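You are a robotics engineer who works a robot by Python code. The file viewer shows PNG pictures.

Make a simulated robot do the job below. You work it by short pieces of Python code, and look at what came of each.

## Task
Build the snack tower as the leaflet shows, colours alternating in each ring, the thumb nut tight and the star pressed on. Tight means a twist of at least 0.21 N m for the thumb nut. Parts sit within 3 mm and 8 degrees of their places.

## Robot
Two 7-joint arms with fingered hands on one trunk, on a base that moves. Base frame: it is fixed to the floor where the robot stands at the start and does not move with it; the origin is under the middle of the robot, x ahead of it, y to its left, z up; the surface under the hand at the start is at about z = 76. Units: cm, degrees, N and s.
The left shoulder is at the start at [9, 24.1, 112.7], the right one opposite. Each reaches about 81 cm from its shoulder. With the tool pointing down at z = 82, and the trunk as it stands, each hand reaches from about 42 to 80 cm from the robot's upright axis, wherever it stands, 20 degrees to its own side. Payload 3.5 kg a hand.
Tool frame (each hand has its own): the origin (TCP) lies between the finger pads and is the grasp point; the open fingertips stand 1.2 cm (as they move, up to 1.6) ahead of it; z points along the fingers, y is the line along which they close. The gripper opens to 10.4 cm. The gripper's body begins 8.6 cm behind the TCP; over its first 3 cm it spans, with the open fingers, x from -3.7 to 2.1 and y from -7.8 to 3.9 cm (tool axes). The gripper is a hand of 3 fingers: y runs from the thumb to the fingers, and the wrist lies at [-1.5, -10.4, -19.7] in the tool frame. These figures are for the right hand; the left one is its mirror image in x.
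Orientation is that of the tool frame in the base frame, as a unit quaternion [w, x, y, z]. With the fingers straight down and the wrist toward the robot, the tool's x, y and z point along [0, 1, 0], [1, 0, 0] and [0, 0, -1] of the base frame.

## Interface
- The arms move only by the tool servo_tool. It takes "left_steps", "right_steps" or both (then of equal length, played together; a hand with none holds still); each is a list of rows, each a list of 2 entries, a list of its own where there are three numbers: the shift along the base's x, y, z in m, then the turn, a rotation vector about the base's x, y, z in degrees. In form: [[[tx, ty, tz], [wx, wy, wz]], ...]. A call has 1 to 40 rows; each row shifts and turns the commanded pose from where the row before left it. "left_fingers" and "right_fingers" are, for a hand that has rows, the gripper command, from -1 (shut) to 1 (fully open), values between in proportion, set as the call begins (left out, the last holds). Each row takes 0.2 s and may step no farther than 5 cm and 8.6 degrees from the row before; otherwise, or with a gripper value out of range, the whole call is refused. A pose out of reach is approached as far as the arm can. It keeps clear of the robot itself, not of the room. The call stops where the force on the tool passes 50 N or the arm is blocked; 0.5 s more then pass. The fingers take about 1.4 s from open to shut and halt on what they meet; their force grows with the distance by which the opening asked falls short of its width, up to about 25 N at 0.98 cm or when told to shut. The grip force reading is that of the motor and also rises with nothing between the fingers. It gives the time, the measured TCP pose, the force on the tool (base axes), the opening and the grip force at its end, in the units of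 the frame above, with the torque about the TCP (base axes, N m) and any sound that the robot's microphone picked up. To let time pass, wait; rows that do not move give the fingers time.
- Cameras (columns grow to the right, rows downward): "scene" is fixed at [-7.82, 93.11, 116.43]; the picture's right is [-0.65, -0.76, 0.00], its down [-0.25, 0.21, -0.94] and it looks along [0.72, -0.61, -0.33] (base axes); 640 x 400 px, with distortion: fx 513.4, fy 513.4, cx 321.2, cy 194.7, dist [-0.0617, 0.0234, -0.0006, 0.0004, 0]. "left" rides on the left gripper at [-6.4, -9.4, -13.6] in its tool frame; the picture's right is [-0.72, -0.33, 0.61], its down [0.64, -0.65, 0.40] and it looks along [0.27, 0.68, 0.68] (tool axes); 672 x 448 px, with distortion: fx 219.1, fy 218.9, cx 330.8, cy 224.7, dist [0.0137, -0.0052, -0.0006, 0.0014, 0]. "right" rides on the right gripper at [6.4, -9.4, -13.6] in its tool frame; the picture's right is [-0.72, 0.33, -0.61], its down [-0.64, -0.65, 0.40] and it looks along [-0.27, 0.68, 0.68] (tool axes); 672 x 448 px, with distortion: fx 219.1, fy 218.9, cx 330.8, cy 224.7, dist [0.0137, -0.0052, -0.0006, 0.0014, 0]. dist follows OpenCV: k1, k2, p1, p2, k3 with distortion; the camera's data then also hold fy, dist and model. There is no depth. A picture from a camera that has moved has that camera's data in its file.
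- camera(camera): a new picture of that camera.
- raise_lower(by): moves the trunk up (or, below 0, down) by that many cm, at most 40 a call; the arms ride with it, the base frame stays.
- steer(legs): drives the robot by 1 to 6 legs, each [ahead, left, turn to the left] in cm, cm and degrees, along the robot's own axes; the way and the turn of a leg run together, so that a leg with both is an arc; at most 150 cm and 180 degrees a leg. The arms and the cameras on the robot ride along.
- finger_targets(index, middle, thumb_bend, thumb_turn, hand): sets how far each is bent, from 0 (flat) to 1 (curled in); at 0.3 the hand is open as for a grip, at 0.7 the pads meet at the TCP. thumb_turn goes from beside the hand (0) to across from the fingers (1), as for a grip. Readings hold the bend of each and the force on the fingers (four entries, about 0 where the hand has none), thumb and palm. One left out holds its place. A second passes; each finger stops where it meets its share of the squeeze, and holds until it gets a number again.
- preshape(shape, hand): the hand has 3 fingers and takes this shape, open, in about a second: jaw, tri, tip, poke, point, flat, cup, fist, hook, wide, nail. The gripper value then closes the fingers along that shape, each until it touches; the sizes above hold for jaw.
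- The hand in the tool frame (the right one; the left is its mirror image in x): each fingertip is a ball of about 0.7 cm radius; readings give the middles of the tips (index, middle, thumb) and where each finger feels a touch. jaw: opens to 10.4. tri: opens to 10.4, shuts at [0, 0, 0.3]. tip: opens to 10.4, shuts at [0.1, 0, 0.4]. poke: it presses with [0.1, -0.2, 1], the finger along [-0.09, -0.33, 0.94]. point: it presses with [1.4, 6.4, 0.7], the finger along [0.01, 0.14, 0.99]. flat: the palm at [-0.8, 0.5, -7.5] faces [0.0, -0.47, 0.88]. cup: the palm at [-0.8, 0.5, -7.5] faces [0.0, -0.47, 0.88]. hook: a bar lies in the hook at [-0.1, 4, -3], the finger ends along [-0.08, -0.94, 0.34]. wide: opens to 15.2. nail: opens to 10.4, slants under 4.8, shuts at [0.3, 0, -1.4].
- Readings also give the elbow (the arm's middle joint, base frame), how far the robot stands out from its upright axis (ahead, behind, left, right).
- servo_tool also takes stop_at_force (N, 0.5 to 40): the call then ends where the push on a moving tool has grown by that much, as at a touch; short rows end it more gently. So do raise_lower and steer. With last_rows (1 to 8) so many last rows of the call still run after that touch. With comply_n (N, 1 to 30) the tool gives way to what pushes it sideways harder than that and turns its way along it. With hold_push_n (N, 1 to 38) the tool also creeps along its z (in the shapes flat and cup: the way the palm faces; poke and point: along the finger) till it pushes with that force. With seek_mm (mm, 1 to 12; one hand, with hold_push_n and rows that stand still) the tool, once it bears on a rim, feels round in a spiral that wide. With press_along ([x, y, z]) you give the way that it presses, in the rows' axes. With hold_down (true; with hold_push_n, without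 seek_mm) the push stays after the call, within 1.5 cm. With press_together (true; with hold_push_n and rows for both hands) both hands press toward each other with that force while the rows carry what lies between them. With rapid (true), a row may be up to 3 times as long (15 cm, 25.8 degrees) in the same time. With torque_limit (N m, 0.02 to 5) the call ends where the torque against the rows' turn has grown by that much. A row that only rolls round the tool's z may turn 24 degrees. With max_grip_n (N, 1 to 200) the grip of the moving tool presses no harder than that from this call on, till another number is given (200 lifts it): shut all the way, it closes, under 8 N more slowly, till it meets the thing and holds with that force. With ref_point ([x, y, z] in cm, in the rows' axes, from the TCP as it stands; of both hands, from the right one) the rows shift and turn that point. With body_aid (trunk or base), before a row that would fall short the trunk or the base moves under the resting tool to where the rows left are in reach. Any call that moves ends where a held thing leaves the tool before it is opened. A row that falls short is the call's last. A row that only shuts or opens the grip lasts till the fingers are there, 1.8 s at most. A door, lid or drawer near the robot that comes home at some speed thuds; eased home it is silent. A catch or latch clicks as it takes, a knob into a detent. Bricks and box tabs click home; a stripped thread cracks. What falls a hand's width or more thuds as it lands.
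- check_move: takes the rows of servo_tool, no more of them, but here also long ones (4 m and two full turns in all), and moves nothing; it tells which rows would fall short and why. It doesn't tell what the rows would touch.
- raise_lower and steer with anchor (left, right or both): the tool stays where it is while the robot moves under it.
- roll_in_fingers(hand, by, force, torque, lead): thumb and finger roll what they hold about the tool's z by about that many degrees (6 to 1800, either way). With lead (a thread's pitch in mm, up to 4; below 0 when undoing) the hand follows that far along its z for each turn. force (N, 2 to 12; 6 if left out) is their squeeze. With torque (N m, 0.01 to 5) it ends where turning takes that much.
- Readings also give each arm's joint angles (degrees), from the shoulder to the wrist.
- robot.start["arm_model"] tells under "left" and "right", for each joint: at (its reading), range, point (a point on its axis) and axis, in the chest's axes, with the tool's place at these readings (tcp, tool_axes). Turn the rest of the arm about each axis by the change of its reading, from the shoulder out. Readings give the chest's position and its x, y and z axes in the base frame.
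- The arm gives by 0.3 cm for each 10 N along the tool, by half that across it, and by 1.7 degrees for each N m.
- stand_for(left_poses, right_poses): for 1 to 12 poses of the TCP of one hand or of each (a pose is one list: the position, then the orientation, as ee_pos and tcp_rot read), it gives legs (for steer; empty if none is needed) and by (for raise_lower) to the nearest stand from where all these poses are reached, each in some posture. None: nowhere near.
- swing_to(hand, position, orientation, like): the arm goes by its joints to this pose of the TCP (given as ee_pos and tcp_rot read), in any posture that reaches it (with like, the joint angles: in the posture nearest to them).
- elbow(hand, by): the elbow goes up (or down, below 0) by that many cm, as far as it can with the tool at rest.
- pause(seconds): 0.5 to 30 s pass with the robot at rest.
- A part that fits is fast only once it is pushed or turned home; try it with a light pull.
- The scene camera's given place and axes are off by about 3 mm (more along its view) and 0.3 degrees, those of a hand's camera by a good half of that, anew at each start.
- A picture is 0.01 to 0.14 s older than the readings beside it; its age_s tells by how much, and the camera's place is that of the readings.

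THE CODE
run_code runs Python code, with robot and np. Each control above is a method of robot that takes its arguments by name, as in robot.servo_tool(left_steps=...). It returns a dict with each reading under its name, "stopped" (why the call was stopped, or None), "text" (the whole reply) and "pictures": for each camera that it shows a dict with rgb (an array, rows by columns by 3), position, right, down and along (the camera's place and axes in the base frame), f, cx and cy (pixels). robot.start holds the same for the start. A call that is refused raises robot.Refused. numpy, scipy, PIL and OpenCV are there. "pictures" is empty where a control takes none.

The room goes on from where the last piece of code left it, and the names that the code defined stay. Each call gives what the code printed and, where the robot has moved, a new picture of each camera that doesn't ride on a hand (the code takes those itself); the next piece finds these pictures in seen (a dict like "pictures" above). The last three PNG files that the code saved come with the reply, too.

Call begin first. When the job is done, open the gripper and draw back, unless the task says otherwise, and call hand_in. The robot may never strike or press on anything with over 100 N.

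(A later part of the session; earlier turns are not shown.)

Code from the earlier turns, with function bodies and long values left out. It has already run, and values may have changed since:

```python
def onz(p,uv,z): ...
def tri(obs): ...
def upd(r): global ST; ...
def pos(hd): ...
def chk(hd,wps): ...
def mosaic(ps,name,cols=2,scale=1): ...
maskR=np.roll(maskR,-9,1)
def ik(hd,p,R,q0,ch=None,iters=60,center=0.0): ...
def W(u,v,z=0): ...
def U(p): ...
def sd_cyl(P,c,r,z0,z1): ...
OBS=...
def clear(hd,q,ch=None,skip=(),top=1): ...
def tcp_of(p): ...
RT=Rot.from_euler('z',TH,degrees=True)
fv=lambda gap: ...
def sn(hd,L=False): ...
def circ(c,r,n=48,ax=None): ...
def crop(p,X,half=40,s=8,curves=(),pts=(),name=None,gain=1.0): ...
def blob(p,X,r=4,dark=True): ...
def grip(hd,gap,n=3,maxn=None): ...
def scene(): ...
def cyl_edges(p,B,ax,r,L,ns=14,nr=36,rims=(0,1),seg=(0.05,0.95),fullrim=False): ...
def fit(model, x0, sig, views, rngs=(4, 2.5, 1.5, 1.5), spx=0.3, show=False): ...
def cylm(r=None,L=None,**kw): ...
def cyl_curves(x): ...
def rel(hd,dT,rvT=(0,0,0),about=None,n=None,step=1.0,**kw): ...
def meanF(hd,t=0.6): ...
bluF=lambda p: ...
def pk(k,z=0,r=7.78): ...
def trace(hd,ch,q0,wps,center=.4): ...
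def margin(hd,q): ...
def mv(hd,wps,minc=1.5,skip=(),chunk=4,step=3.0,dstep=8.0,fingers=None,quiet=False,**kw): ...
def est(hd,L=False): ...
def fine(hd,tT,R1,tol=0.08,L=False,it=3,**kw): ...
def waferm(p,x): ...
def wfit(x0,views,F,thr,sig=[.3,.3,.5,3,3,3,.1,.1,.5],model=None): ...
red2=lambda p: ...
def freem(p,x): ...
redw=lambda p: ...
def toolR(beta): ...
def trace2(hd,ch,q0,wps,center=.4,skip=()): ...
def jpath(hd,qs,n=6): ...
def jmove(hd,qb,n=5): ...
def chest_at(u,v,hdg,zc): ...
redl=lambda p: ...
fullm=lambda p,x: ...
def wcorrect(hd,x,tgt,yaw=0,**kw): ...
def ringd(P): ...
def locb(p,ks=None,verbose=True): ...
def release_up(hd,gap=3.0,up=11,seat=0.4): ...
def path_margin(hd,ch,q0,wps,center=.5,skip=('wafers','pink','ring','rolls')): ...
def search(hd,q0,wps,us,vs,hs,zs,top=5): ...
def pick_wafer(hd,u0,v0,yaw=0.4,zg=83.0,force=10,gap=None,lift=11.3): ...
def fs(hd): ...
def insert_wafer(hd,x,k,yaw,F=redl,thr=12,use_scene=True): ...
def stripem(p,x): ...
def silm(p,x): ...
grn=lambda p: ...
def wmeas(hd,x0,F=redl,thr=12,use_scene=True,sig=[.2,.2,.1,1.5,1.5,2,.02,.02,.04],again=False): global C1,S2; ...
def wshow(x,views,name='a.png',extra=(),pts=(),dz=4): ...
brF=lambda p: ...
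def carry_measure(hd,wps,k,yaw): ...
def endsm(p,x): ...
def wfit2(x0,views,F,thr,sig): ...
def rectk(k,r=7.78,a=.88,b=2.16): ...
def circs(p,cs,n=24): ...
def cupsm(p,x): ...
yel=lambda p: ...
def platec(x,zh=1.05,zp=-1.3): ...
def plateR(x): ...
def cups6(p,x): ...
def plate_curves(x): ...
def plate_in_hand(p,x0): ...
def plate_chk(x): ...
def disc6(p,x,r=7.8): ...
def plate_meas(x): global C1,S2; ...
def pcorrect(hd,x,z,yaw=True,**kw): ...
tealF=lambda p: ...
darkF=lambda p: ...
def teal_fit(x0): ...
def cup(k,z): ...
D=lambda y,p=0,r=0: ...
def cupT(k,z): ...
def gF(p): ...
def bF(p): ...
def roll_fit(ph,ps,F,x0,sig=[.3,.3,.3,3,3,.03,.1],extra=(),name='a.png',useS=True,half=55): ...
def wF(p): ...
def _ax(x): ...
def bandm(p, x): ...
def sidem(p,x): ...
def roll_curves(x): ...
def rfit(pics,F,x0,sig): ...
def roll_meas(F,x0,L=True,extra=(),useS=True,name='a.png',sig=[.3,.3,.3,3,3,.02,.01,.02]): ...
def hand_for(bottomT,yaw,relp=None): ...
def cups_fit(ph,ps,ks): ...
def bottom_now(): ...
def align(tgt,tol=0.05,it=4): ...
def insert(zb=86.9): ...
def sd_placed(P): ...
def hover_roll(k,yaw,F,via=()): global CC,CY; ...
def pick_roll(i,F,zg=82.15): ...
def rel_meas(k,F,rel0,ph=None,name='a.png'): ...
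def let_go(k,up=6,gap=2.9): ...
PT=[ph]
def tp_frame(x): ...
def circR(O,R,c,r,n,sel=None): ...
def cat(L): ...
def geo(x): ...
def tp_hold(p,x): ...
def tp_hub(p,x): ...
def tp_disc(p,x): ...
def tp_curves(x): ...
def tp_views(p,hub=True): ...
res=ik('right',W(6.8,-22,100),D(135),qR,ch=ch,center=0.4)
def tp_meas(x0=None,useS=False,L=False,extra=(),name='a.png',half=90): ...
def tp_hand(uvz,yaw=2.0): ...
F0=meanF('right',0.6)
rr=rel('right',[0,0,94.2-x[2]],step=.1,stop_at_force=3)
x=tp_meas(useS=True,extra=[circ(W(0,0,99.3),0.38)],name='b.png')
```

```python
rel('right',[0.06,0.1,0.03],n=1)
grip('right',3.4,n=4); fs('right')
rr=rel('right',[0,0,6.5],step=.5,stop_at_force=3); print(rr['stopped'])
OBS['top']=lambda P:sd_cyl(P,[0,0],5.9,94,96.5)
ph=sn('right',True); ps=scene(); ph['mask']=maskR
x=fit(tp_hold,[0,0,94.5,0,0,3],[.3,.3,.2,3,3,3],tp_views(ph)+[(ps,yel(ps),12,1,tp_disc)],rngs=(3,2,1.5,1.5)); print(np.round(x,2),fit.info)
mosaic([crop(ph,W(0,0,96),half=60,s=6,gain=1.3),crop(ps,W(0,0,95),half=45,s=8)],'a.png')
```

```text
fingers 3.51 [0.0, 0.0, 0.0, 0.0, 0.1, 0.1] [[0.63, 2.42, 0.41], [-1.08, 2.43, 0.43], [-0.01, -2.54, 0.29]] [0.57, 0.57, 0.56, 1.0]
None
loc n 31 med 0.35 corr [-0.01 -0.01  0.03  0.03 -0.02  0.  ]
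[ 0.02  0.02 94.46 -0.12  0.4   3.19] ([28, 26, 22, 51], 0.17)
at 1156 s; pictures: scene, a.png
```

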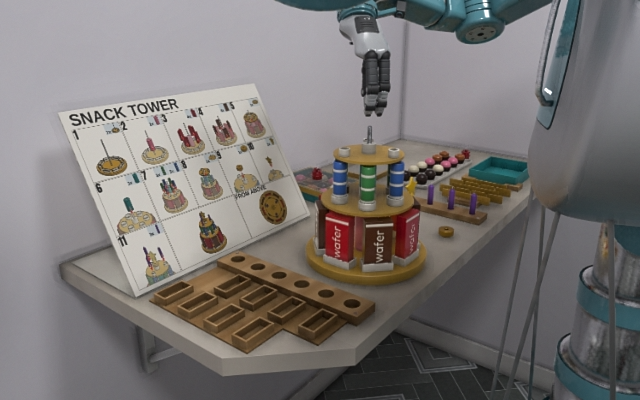

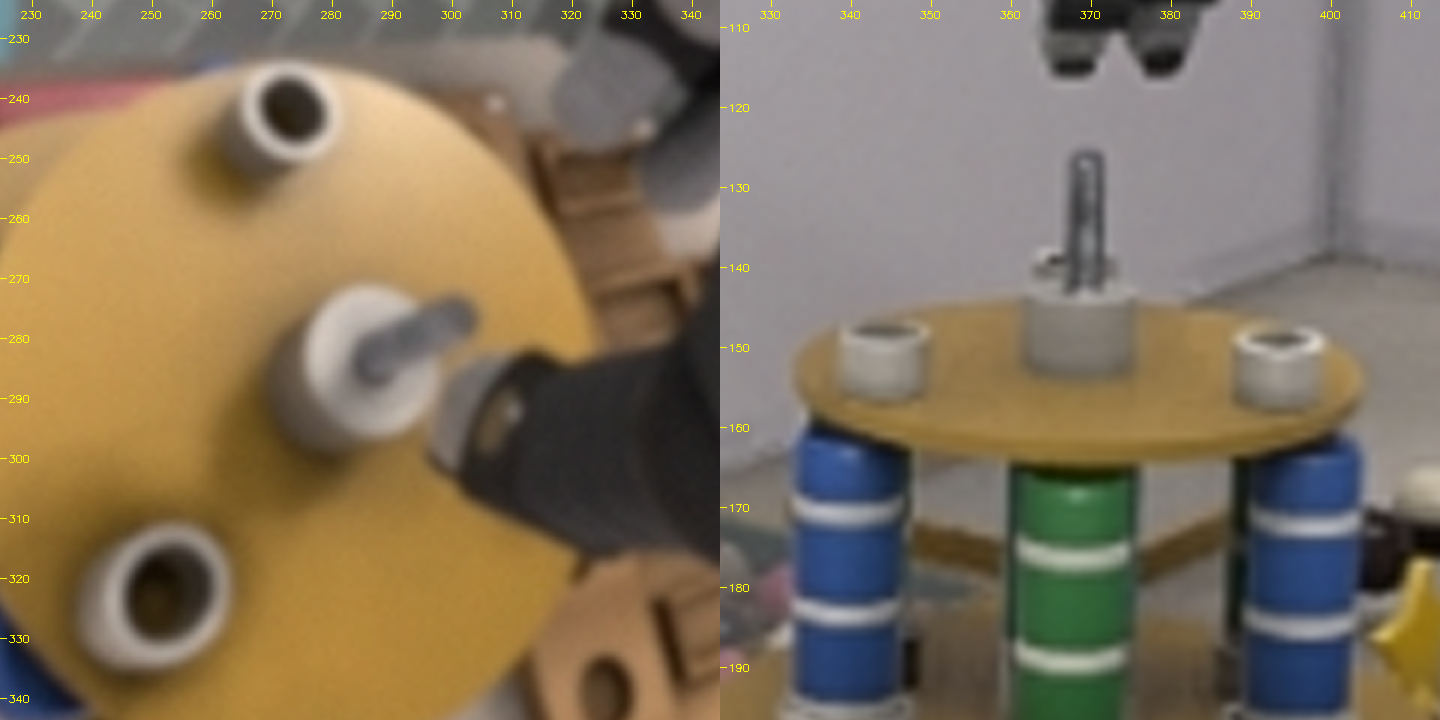

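```python
PR=[]
ok=mv('right',[(W(-2,-12,103),D(110)),(W(-7.4,-17,95),D(100))],minc=1.5,fingers=fv(4.4))
PR.append(sn('right',True))
ok=mv('right',[(W(-7.4,-16.8,83),D(100))],minc=1.2,skip=('low',))
PR.append(sn('right',True))
NX=W(-7.4,-16.6,77)
mosaic([crop(p,NX,half=30,s=12,gain=1.3) for p in PR],'a.png')
mosaic([p['rgb'] for p in PR],'b.png',cols=1,scale=1.5)
```

```text
right T [ -7.42 -16.9   95.22] yaw 100.0 z [ 0. -0. -1.] F [-0.3, -0.3, 0.9] gap 4.39 gf 0.0 J [ 28.  70. -51. 128.  85. -54. -45.] elb [-18. -51. 119.] stop: None
   worst (4.2, 'rod', 'f1')
loc n 22 med 0.46 corr [-0.02 -0.01  0.01 -0.02 -0.    0.05]
right T [ -7.06 -16.97  83.06] yaw 100.0 z [ 0.  0. -1.] F [-0.4, -0.2, -0.5] gap 4.39 gf 0.0 J [ 22.  59. -59. 108.  82. -45. -59.] elb [-18. -48. 114.] stop: None
   worst (5.4, 'ring', 'f2')
loc n 0 med 0.00 corr [0. 0. 0. 0. 0. 0.]
at 1163 s; pictures: scene, a.png, b.png
```

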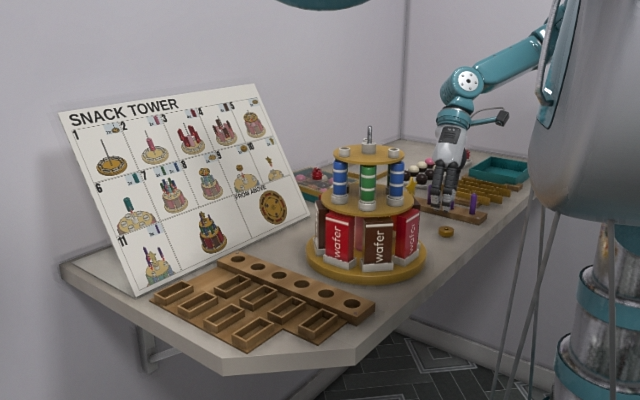

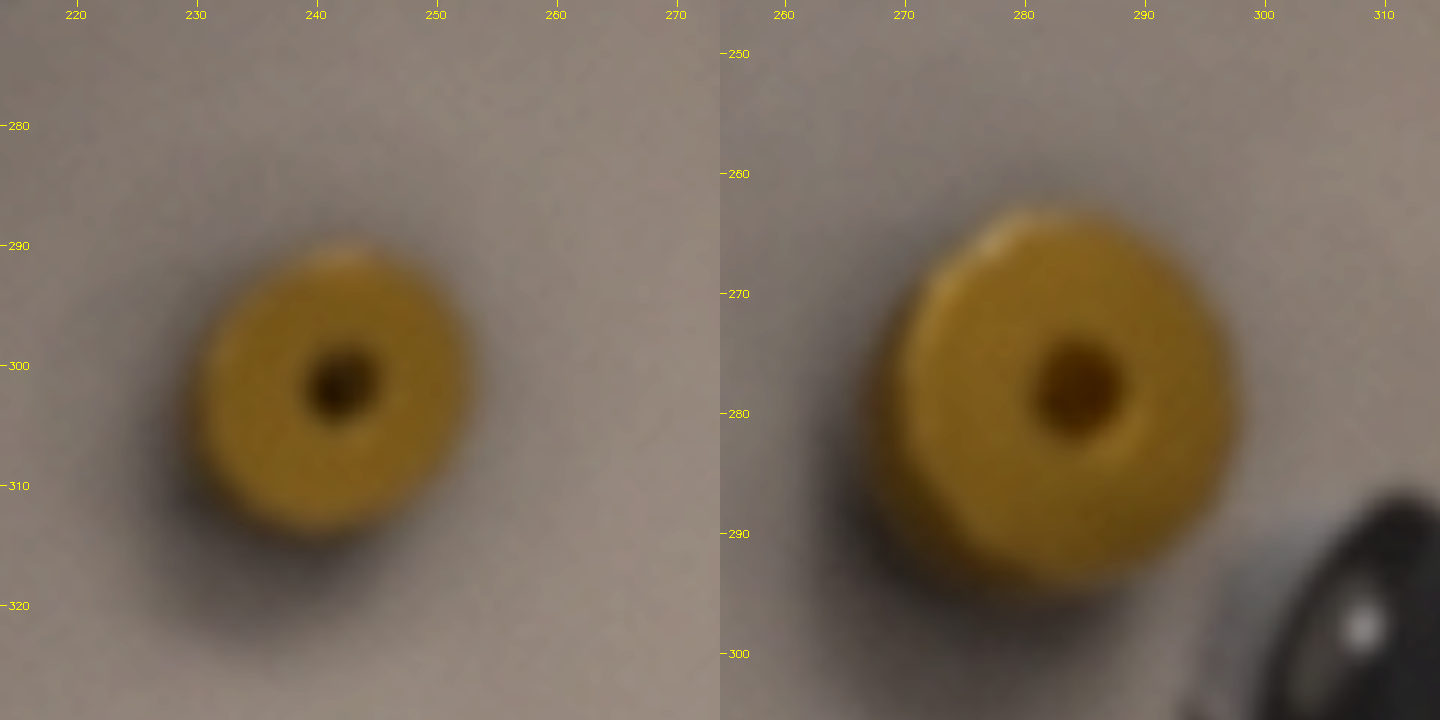

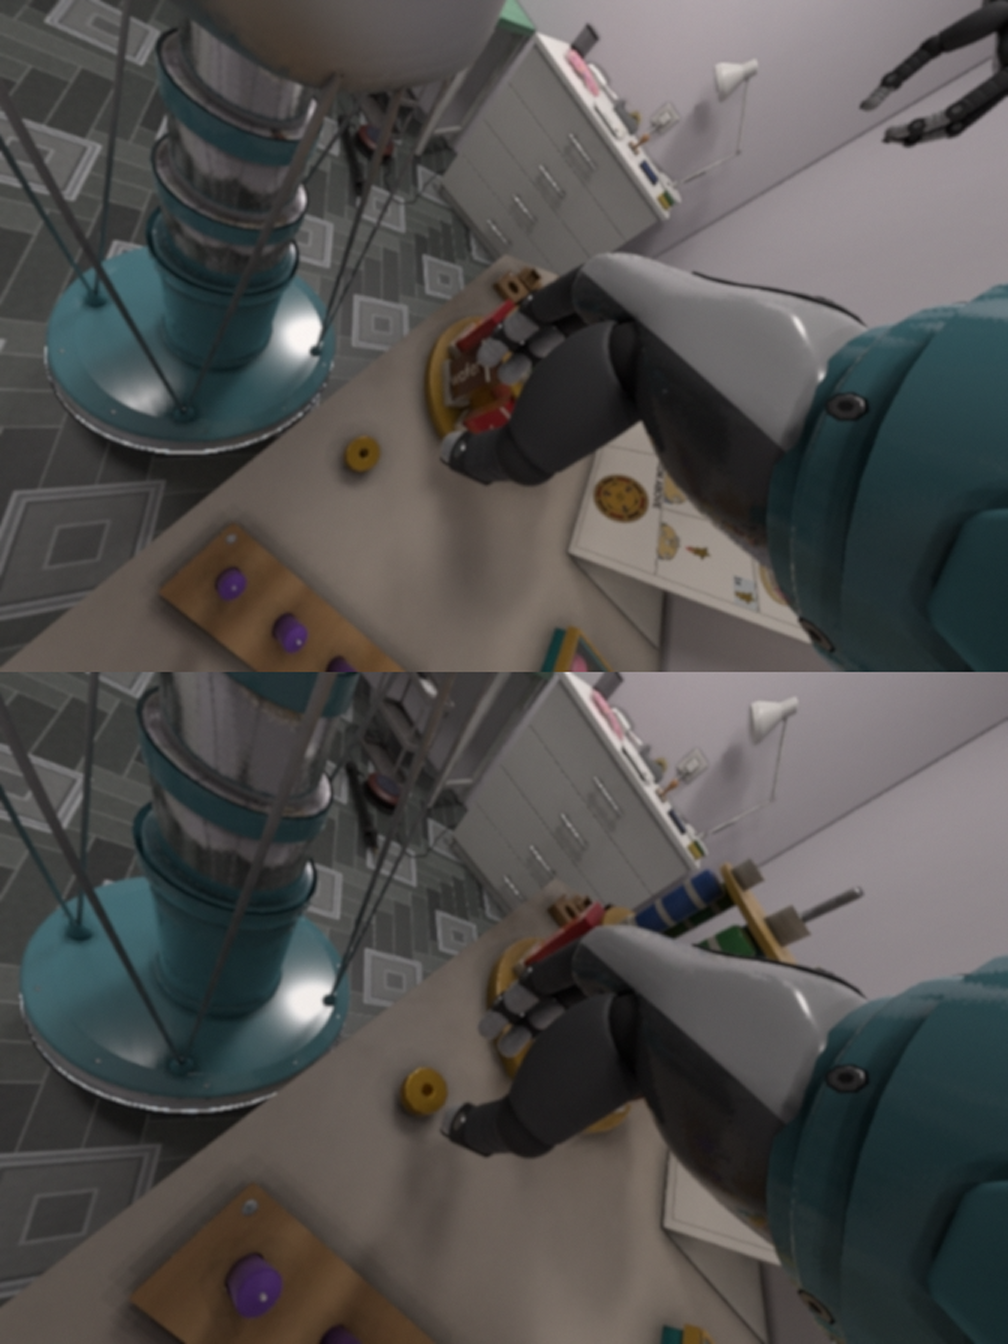

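```python
ps=scene()
pics=PR+PT[1:]+[ps]
x=fit(cylm(),[-7.4,-16.6,76,0,0,1.5,1.2],[.3,.3,.01,.01,.01,.1,.2],[(p,yel(p),8,1) for p in pics],rngs=(3,2,1.5,1.5)); print(np.round(x,2),fit.info,np.round(fit.sd,2))
NUT=x.copy()
mosaic([crop(p,W(x[0],x[1],76.6),half=22,s=10,curves=cyl_curves(x),gain=1.3) for p in pics],'a.png',cols=3)
for p in PR+PT[1:]:
    b=blob(p,W(x[0],x[1],76+x[6]),r=4); print(np.round(U(onz(p,b,76+x[6])),2))
```

```text
[ -7.45 -17.02  76.     0.    -0.     1.4    1.47] ([55, 47, 49, 57, 46], 0.22) [0.   0.01 0.01 0.01 0.01 0.   0.02]
[ -7.53 -17.09  77.47]
[ -7.41 -17.03  77.47]
[ -7.43 -17.    77.47]
[ -7.47 -16.97  77.47]
at 1163 s; pictures: a.png
```

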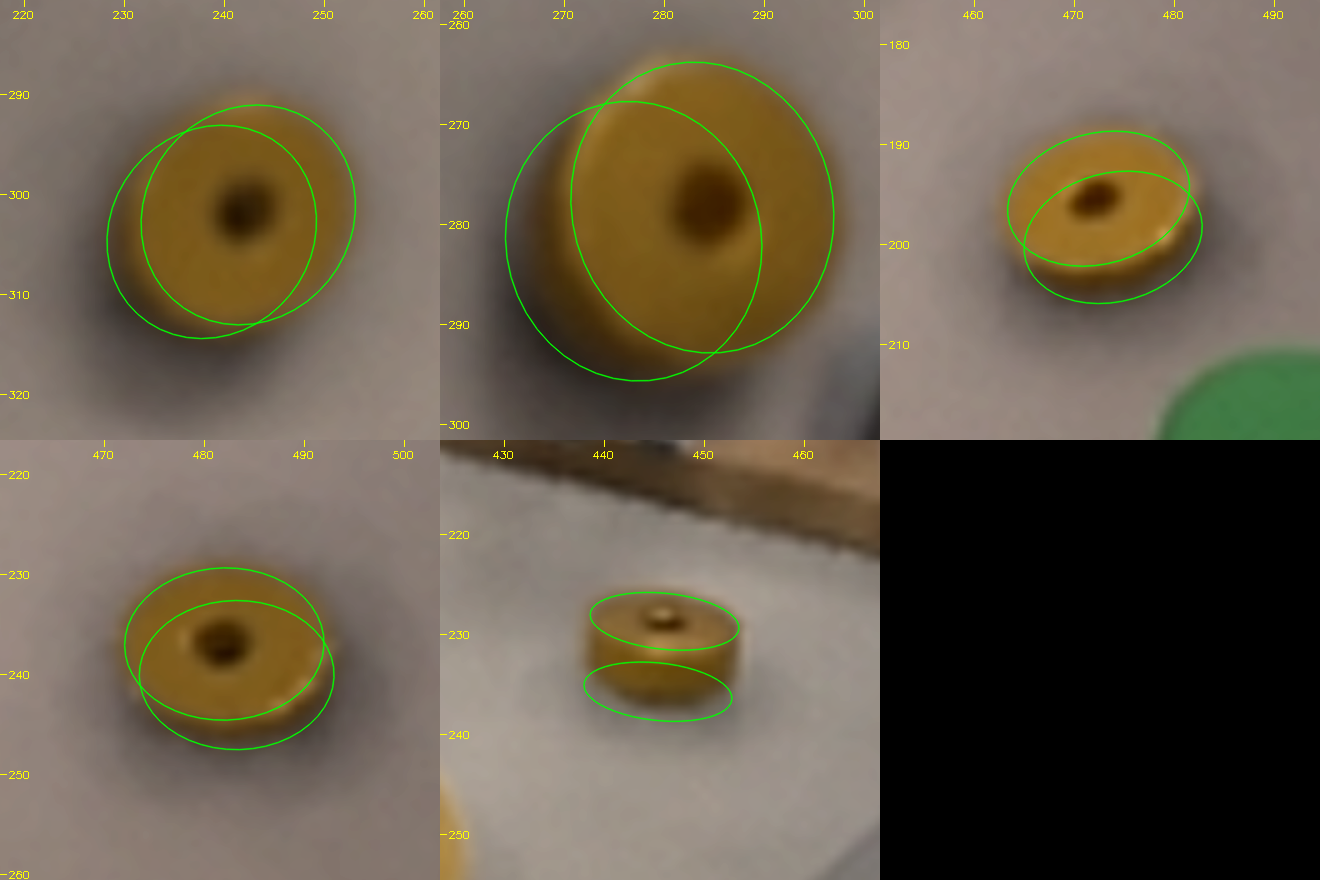

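```python
x=fit(cylm(),[-7.45,-17.02,76.3,0,0,1.5,1.1],[.3,.3,.3,.01,.01,.1,.2],[(p,yel(p),8,1) for p in pics],rngs=(2,1.5,1.5)); print(np.round(x,2),fit.info,np.round(fit.sd,2))
mosaic([crop(p,W(x[0],x[1],76.6),half=16,s=14,gain=1.5) for p in (PR[1],PT[1],ps)],'a.png',cols=3)
q=np.array(ST['right_joint angles'])
for y in (170,160,150,130,110,90,70,50,30,10):
    res=ik('right',W(0,0,98),D(y),q if y==170 else res[0],center=0.4); print(y,np.round(res[0]),round(float(margin('right',res[0]))),clear('right',res[0],skip=('rod','top','teal','r2')))
print(chk('right',[(W(-7.4,-17,101),D(110)),(W(0,0,101),D(155)),(W(0,0,98),D(155)),(W(0,0,98),D(95)),(W(0,0,98),D(40))]))
```

```text
[ -7.45 -17.02  76.6   -0.    -0.     1.41   0.87] ([64, 59, 64, 64, 64], 0.22) [0.   0.01 0.02 0.01 0.01 0.   0.03]
170 [  70.   16.  -77.   73.  103.  -97. -101.] 18 (10.9, 'mid', 'f1')
160 [ 69.  19. -75.  77. 103. -92. -92.] 23 (10.9, 'mid', 'f1')
150 [ 66.  23. -73.  82. 101. -87. -83.] 28 (10.9, 'mid', 'f1')
130 [ 62.  29. -69.  92.  95. -77. -64.] 38 (10.9, 'mid', 'f1')
110 [ 58.  34. -67. 101.  85. -68. -41.] 43 (10.9, 'mid', 'f1')
90 [ 54.  38. -66. 111.  70. -62. -15.] 33 (10.9, 'mid', 'f1')
70 [ 52.  39. -67. 118.  51. -64.  14.] 26 (10.9, 'mid', 'f1')
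50 [ 50.  36. -68. 123.  34. -73.  40.] 21 (10.9, 'mid', 'f1')
30 [ 49.  31. -71. 125.  22. -88.  61.] 19 (10.9, 'mid', 'f1')
10 [  48.   24.  -71.  123.   14. -104.   77.] 11 (10.9, 'mid', 'f1')
every row is in reach
right fingertips at the last pose, as now bent (base frame): [[50.4, 37.0, 97.4], [51.7, 35.9, 97.4], [47.3, 32.0, 97.5]]
at 1163 s; pictures: scene, a.png
```

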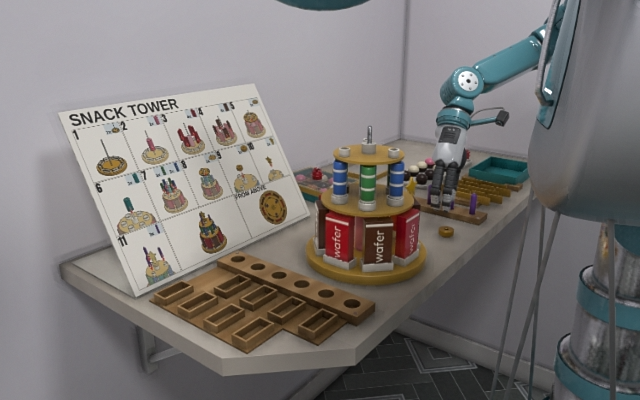

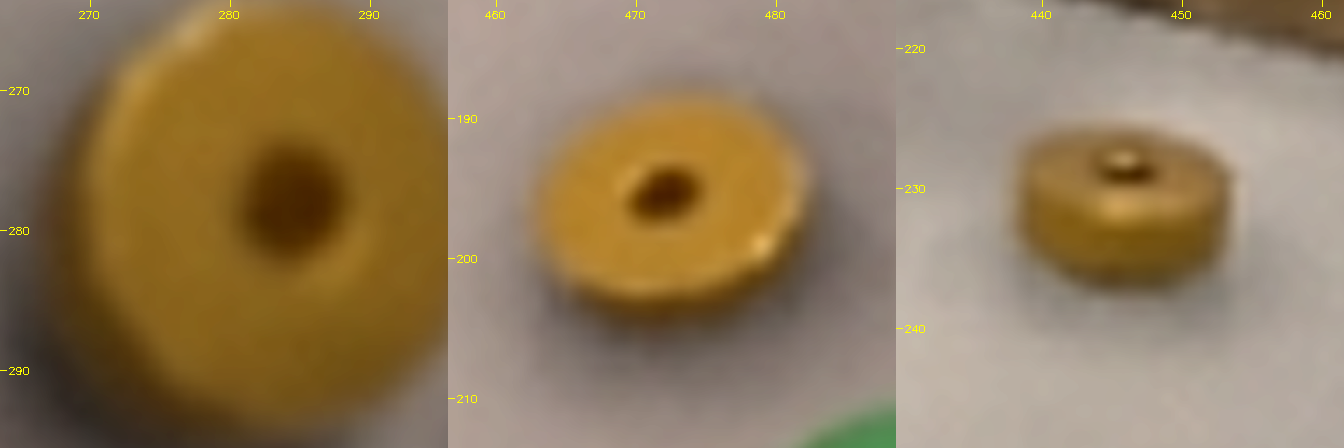

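```python
Rg=D(100)
nut=np.array([-7.45,-17.02,0])
tg=nut-RT.inv().apply(Rg.apply([-0.17,-0.1,0]))
fine('right',[tg[0],tg[1],79.5],Rg,tol=0.1)
F0=meanF('right',0.5)
rr=rel('right',[0,0,77.32-est('right')[0][2]],step=.2,stop_at_force=2.5); print(rr['stopped'])
print(np.round(est('right')[0],2),np.round(tg,2),meanF('right',0.5)-F0); fs('right')
pr=sn('right',False); ps=scene()
xx=[-7.45,-17.02,76.55,0,0,1.45,0.92]
mosaic([crop(pr,W(-7.45,-17.02,77),half=45,s=8,curves=cyl_curves(xx),gain=1.4),crop(ps,W(-7.45,-17.02,77.5),half=30,s=12,curves=cyl_curves(xx))],'a.png')
```

```text
None
[ -7.64 -17.11  77.27] [ -7.63 -16.95   0.  ] [-0.54  0.1   0.33]
  fingers 4.39 [0.0, 0.1, 0.1, 0.0, 0.0, 0.0] [[0.59, 2.94, 0.36], [-1.1, 2.92, 0.35], [-0.02, -3.05, 0.4]] [0.54, 0.53, 0.53, 1.0]
at 1172 s; pictures: scene, a.png
```

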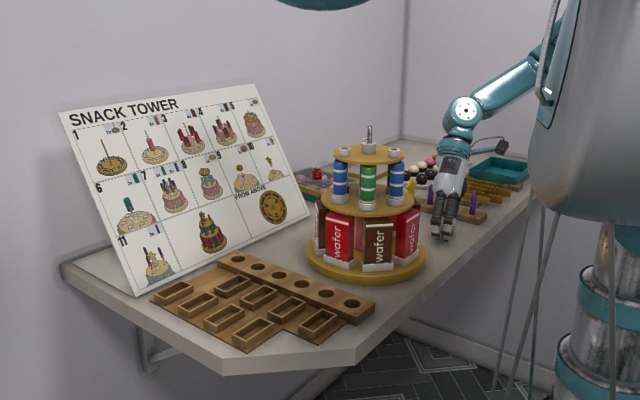

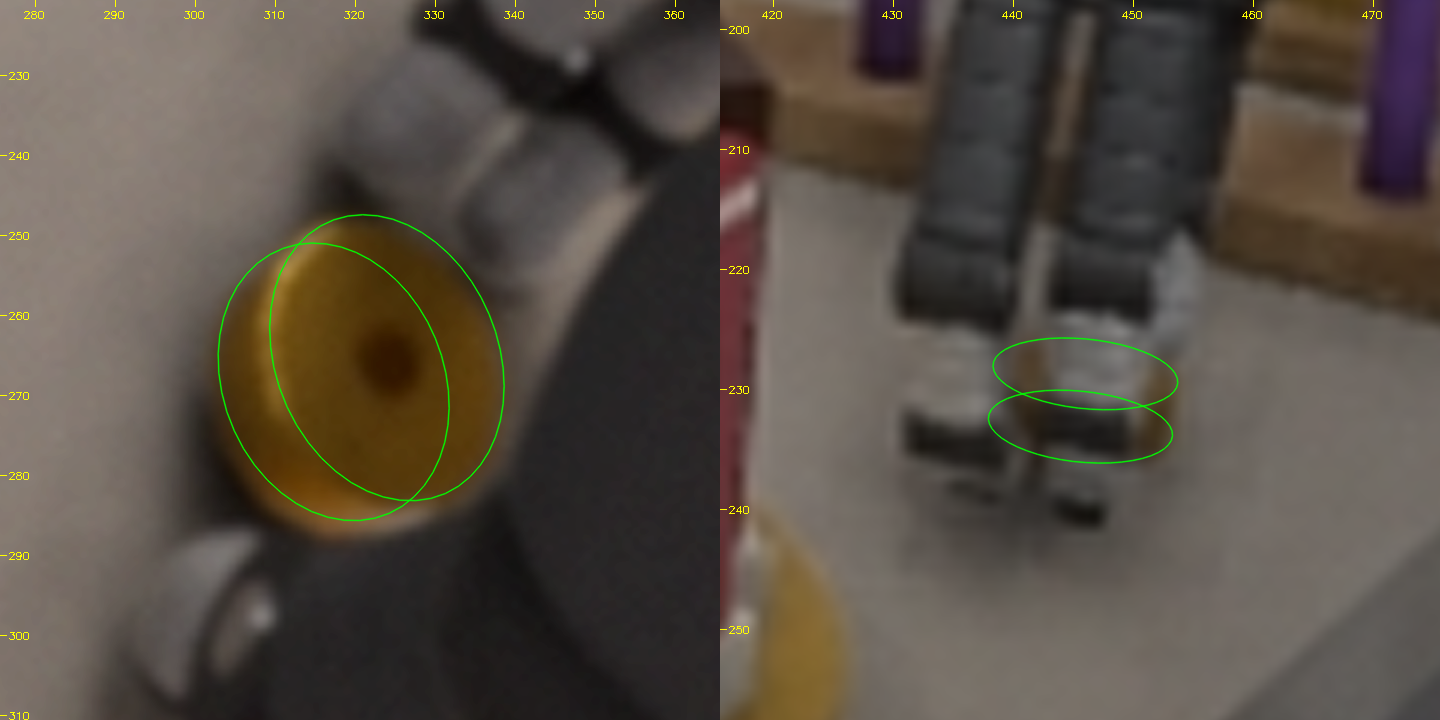

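```python
grip('right',None,n=8,maxn=10); fs('right'); print(meanF('right',0.5)-F0)
rr=rel('right',[0,0,1],step=.25,stop_at_force=6); fs('right')
rr=rel('right',[0,0,2],step=.7); fs('right')
def nut_meas(x0=None,L=False,useS=True,extra=(),name='a.png',sig=[.25,.25,.15,3,3,.02,.03]):
    ph=sn('right',L); tp,tR=tcp_of(ph)[:2]; ps=scene(); ph['mask']=maskR
    if x0 is None:
        a=RT.inv().apply(tR.apply(nut_meas.rel[1]))*57.3; x0=[*U(tp+tR.apply(nut_meas.rel[0])),a[0],a[1]]
    vs=[(ph,yel(ph),6,1)]+([(ps,yel(ps),8,1)] if useS else [])
    x=fit(cylm(),list(x0)+[1.42,0.88],sig,vs,rngs=(2.5,2,1.5,1.5)); inf=fit.info; sd=fit.sd
    C,ax=_ax(x); top=C+ax*x[6]
    b=blob(ph,top,r=5); h=U(onz(ph,b,U(top)[2]))
    nut_meas.rel=(tR.inv().apply(C-tp),tR.inv().apply(ax))
    print('nut',np.round(x,2),inf,'sd',np.round(sd[:5],2),'top',np.round(U(top),2),'hole',np.round(h,2),'tcp',np.round(U(tp),2),'tool',np.round(nut_meas.rel[0],2),np.round(nut_meas.rel[1][:2]*57.3,1))
    cur=list(cyl_curves(x))+list(extra)
    mosaic([crop(ph,C,half=36,s=10,curves=cur,gain=1.5),crop(ps,C,half=24,s=15,curves=cur)],name)
    nut_meas.p=(ph,ps)
    return x
t=est('right')[0]
x=nut_meas([t[0]+0.18,t[1]-0.05,t[2]-0.7,0,0],useS=False)
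```

```text
fingers 2.18 [3.1, 2.8, 0.0, 0.1, 5.5, 0.2] [[0.54, 1.74, 0.43], [-1.16, 1.68, 0.41], [-0.01, -1.96, 0.28]] [0.62, 0.62, 0.6, 1.0]
[0.34 0.26 0.28]
  fingers 2.17 [3.2, 2.6, 0.0, 0.0, 5.6, 0.0] [[0.54, 1.74, 0.43], [-1.16, 1.68, 0.41], [-0.01, -1.96, 0.28]] [0.62, 0.62, 0.6, 1.0]
  fingers 2.2 [3.1, 2.7, 0.0, 0.0, 5.7, 0.0] [[0.54, 1.74, 0.43], [-1.16, 1.68, 0.41], [-0.01, -1.96, 0.28]] [0.62, 0.62, 0.6, 1.0]
nut [ -7.34 -17.21  79.58  -7.53   4.01   1.41   0.87] ([29], 0.18) sd [0.04 0.1  0.13 1.49 1.89] top [ -7.45 -17.15  80.44] hole [ -7.4  -17.15  80.44] tcp [ -7.69 -17.16  80.31] tool [-0.34 -0.11  0.73] [7.  4.9]
at 1179 s; pictures: scene, a.png
```

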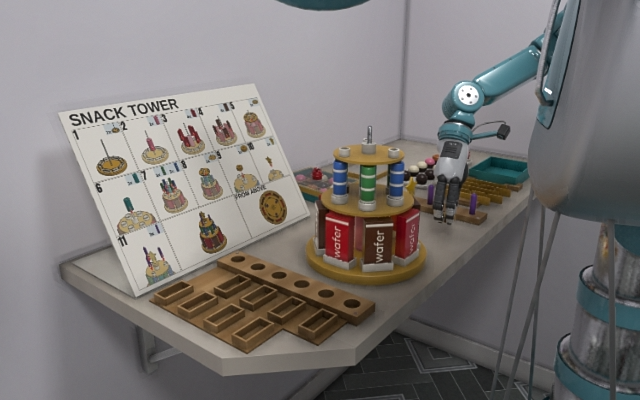

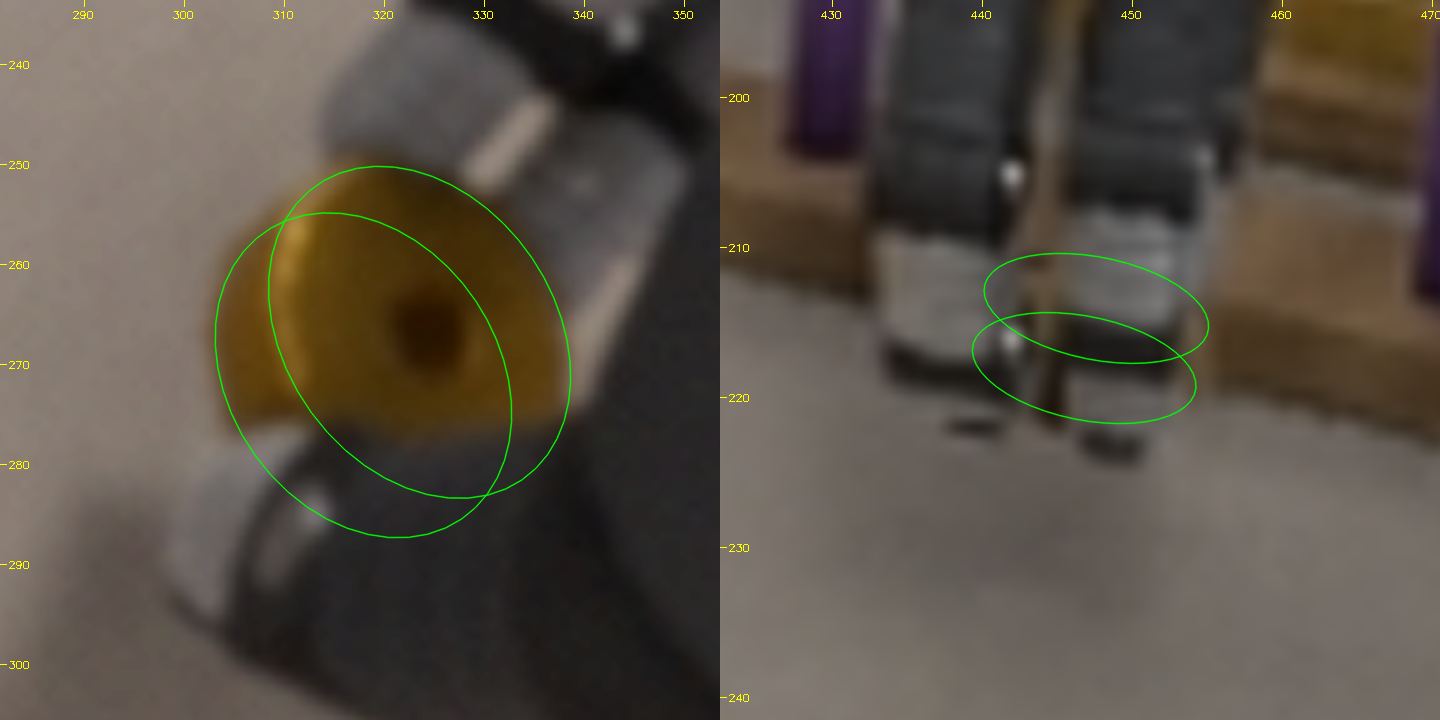

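```python
nut_meas.rel=(np.array([-0.25,-0.12,0.72]),np.array([0,0,-1.]))
t=U(pos('right'))
ok=mv('right',[(W(t[0],t[1],102),D(100)),(W(-0.1,-0.1,102),D(45))],minc=0.8,step=2.5,chunk=8,skip=('low',))
fs('right')
x=nut_meas(L=True,extra=[circ(W(0,0,99.3),0.38)])
ph,ps=nut_meas.p
mosaic([crop(ph,W(*x[:3]),half=36,s=10,gain=1.5),crop(ps,W(*x[:3]),half=24,s=15)],'b.png')
```

```text
right T [ -0.04  -0.01 102.24] yaw 45.0 z [ 0. -0. -1.] F [-0.4, -0.6, -1.5] gap 2.14 gf 7.2 J [ 46.  31. -57. 128.  33. -88.  39.] elb [ -9. -34. 111.] stop: None
   worst (3.7, 'rod', 'f1')
  fingers 2.14 [3.3, 3.4, 0.1, 0.1, 5.8, 0.0] [[0.62, 1.66, 0.33], [-1.09, 1.66, 0.39], [-0.01, -1.96, 0.28]] [0.63, 0.62, 0.6, 1.0]
loc n 65 med 0.40 corr [ 0.01  0.03  0.11 -0.04 -0.01 -0.04]
nut [  0.26  -0.21 101.21   0.29   2.32   1.41   0.87] ([14, 41], 0.13) sd [0.02 0.02 0.02 1.07 0.75] top [  0.26  -0.17 102.08] hole [  0.37  -0.18 102.08] tcp [ -0.02   0.04 102.21] tool [-0.37  0.02  1.01] [1.3 1.9]
at 1184 s; pictures: scene, a.png, b.png
```

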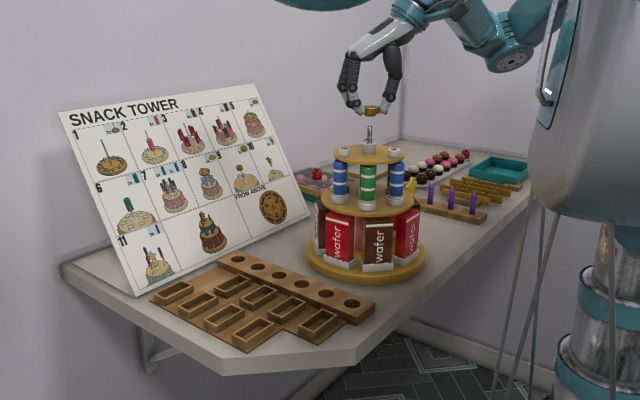

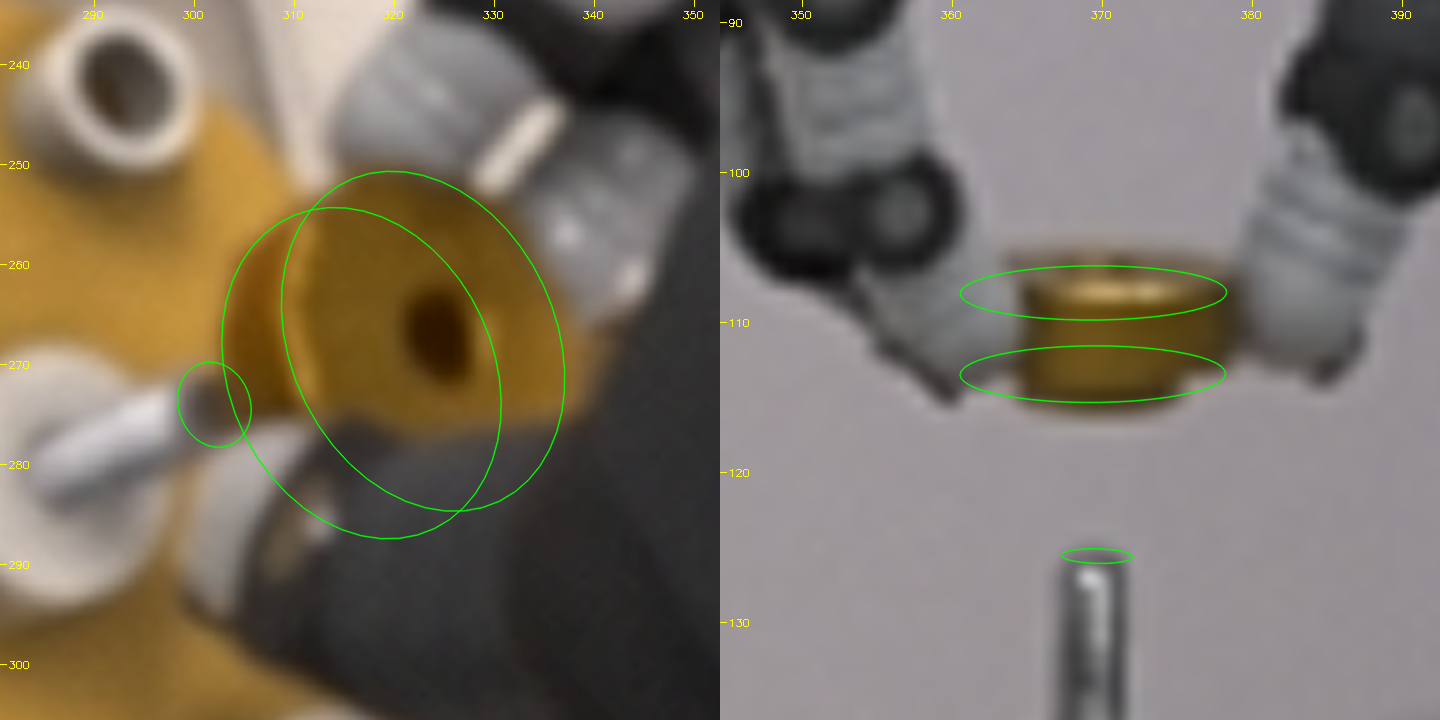

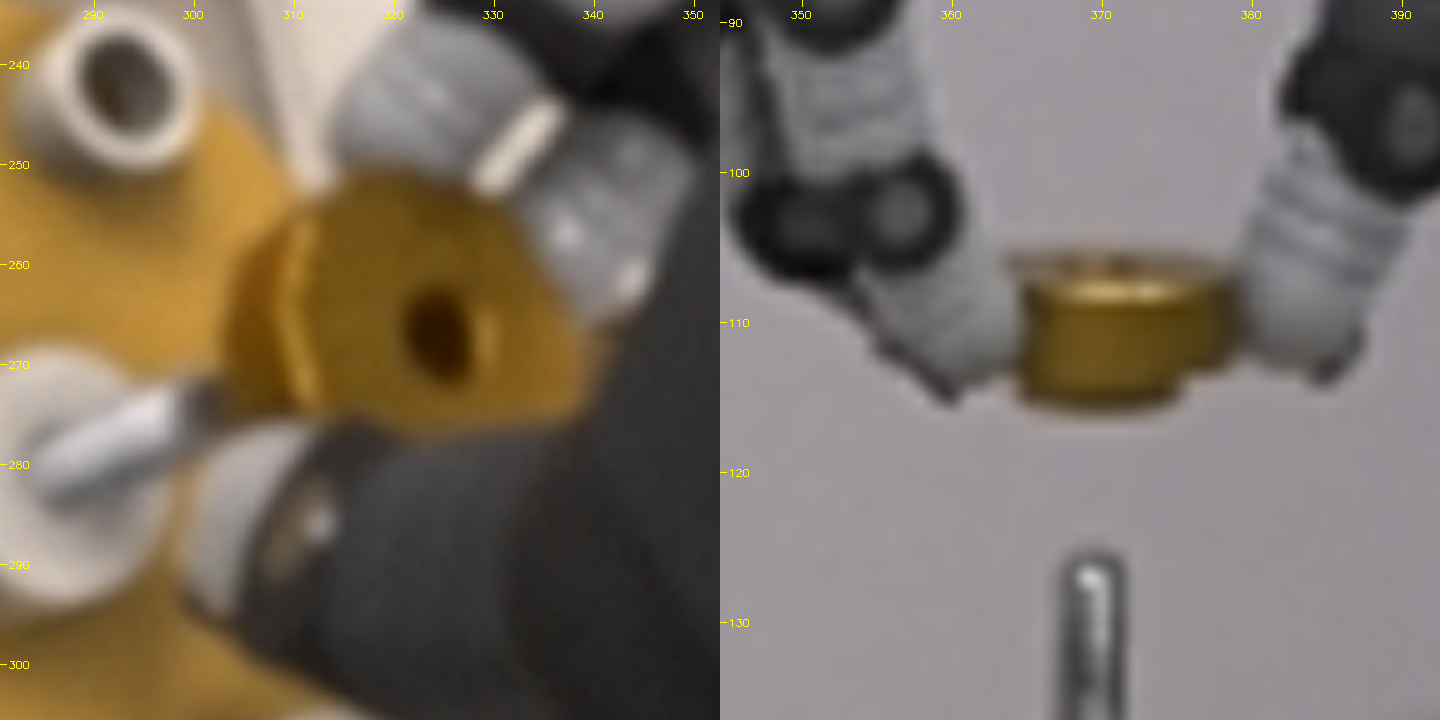

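```python
b=blob(ph,np.array([324.5,267.2]),r=5); print(b)
H=tri([(ph,b),(ps,np.array([370.3,106.6]))]); print(H)
Tp=tri([(ph,np.array([301.3,274.6])),(ps,np.array([369.4,125.4]))]); print(Tp)
H=H[0] if isinstance(H,tuple) else H; Tp=Tp[0] if isinstance(Tp,tuple) else Tp
tp,tR=tcp_of(ph)[:2]
print('hole top',np.round(U(H),2),'rod tip',np.round(U(Tp),2),'tool',np.round(tR.inv().apply(H-tp),2))
def nutm(p,x):
    C,ax=_ax(x) # C = top centre
    a=cyl_edges(p,C-ax*0.95,ax,x[5],0.95,rims=(1,)); 
    c=cyl_edges(p,C-ax*1.45,ax,x[6],0.45,ns=4,rims=(0,))
    return cat([a,c]) if p['cam']=='scene' else cyl_edges(p,C-ax*0.95,ax,x[5],0.95)
y=fit(nutm,[*U(H),0,0,1.45,0.9],[.1,.1,.1,3,3,.05,.1],[(ps,yel(ps),8,1)],rngs=(2,1.5,1.5)); print(np.round(y,2),fit.info,np.round(fit.sd,2))
C,ax=_ax(y)
cur=[circ(C,y[5],ax=ax),circ(C-0.95*ax,y[5],ax=ax),circ(C-1.45*ax,y[6],ax=ax),circ(C,0.42,ax=ax)]
mosaic([crop(ph,C,half=36,s=10,gain=1.5,curves=cur),crop(ps,C,half=24,s=15,curves=cur)],'b.png')
```

```text
[324.4  267.06]
(array([ 49.48,  34.2 , 102.32]), [array([-0.1,  0.1]), array([-0.1, -0.1])])
(array([49.29, 34.37, 99.29]), [array([ 0.6, -0.4]), array([0.3, 0.2])])
hole top [  0.15  -0.23 102.32] rod tip [-0.01 -0.02 99.29] tool [-0.31 -0.08 -0.1 ]
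[  0.26  -0.2  102.47   3.85   0.32   1.37   0.8 ] ([43], 0.11) [0.06 0.09 0.02 1.14 1.62 0.02 0.02]
at 1184 s; pictures: b.png
```

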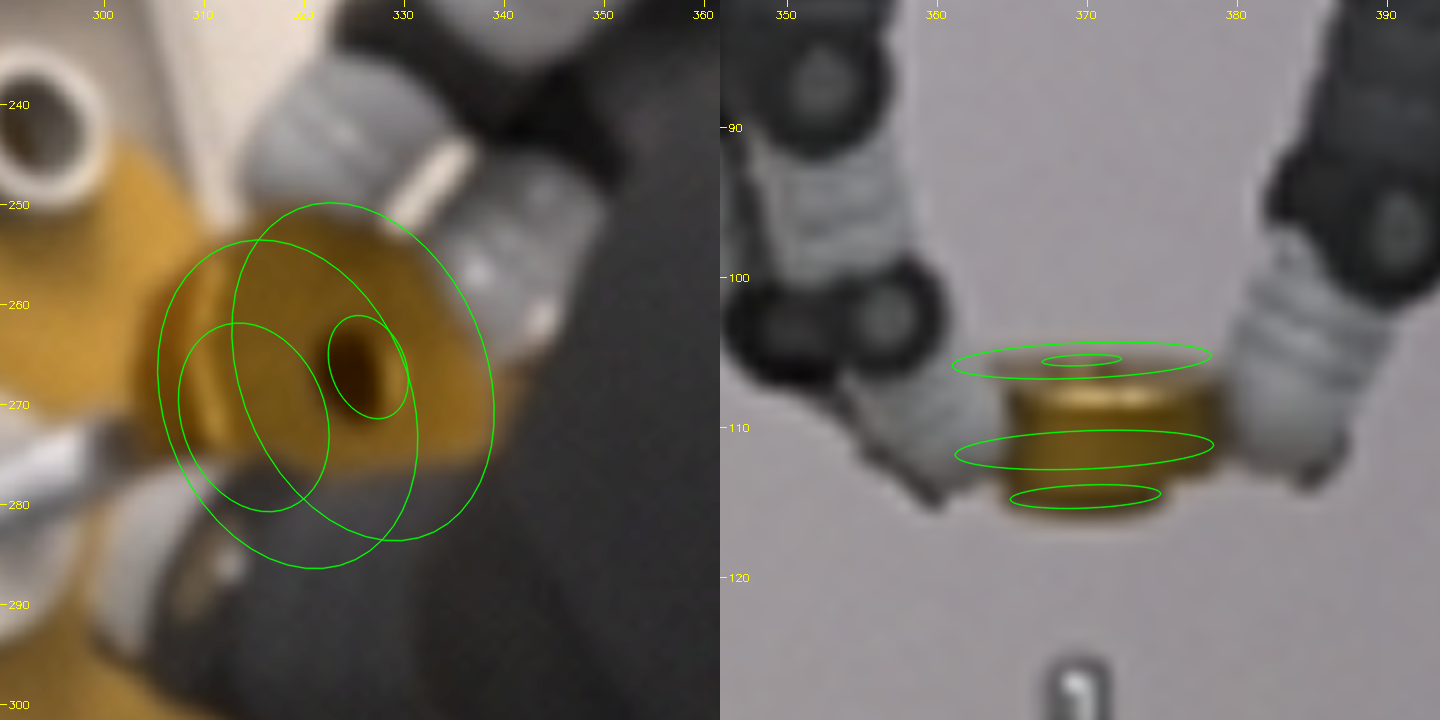

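```python
NH=np.array([-0.31,-0.08,-0.1])
def nut_now(show=None,L=False):
    ph=sn('right',L); ps=scene(); tp,tR=tcp_of(ph)[:2]
    H0=tp+tR.apply(NH); b=blob(ph,H0,r=5); h=U(onz(ph,b,U(H0)[2]))
    print('hole kin',np.round(U(H0),2),'seen',np.round(h,2),'px',np.round(b,1),'tilt',np.round(RT.inv().apply(tR.apply([0,0,-1]))[:2]*57.3,1))
    if show: mosaic([crop(ph,H0,half=36,s=10,gain=1.5),crop(ps,W(0,0,99),half=24,s=15)],show)
    return h
for i in range(4):
    h=nut_now('a.png'); e=np.array([0.0,-0.02,101.05])-h
    if np.hypot(*e[:2])<0.07 and abs(e[2])<0.2: break
    rel('right',e*np.array([.8,.8,1]),n=3,stop_at_force=2)
F0=meanF('right',0.6)
rr=rel('right',[0,0,-1.2],step=.08,stop_at_force=2.0); print(rr['stopped'],meanF('right',0.6)-F0); fs('right')
h=nut_now('b.png')
```

```text
hole kin [  0.06  -0.23 102.39] seen [  0.08  -0.22 102.39] px [324.4 267.1] tilt [-0.2  0. ]
hole kin [  0.03  -0.13 100.9 ] seen [  0.05  -0.12 100.9 ] px [324.3 267. ] tilt [-0.1  0. ]
hole kin [ -0.05   0.05 100.96] seen [ -0.01   0.04 100.96] px [324.6 267.2] tilt [-0.1 -0. ]
None [-0.06 -0.78  0.18]
  fingers 2.14 [3.1, 2.9, 0.0, 0.0, 5.4, 0.1] [[0.62, 1.66, 0.33], [-1.17, 1.66, 0.36], [0.0, -2.02, 0.26]] [0.63, 0.62, 0.6, 1.0]
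hole kin [ 0.02  0.09 99.8 ] seen [ 0.06  0.09 99.8 ] px [324.6 267.1] tilt [-0.2  0. ]
at 1193 s; pictures: scene, a.png, b.png
```

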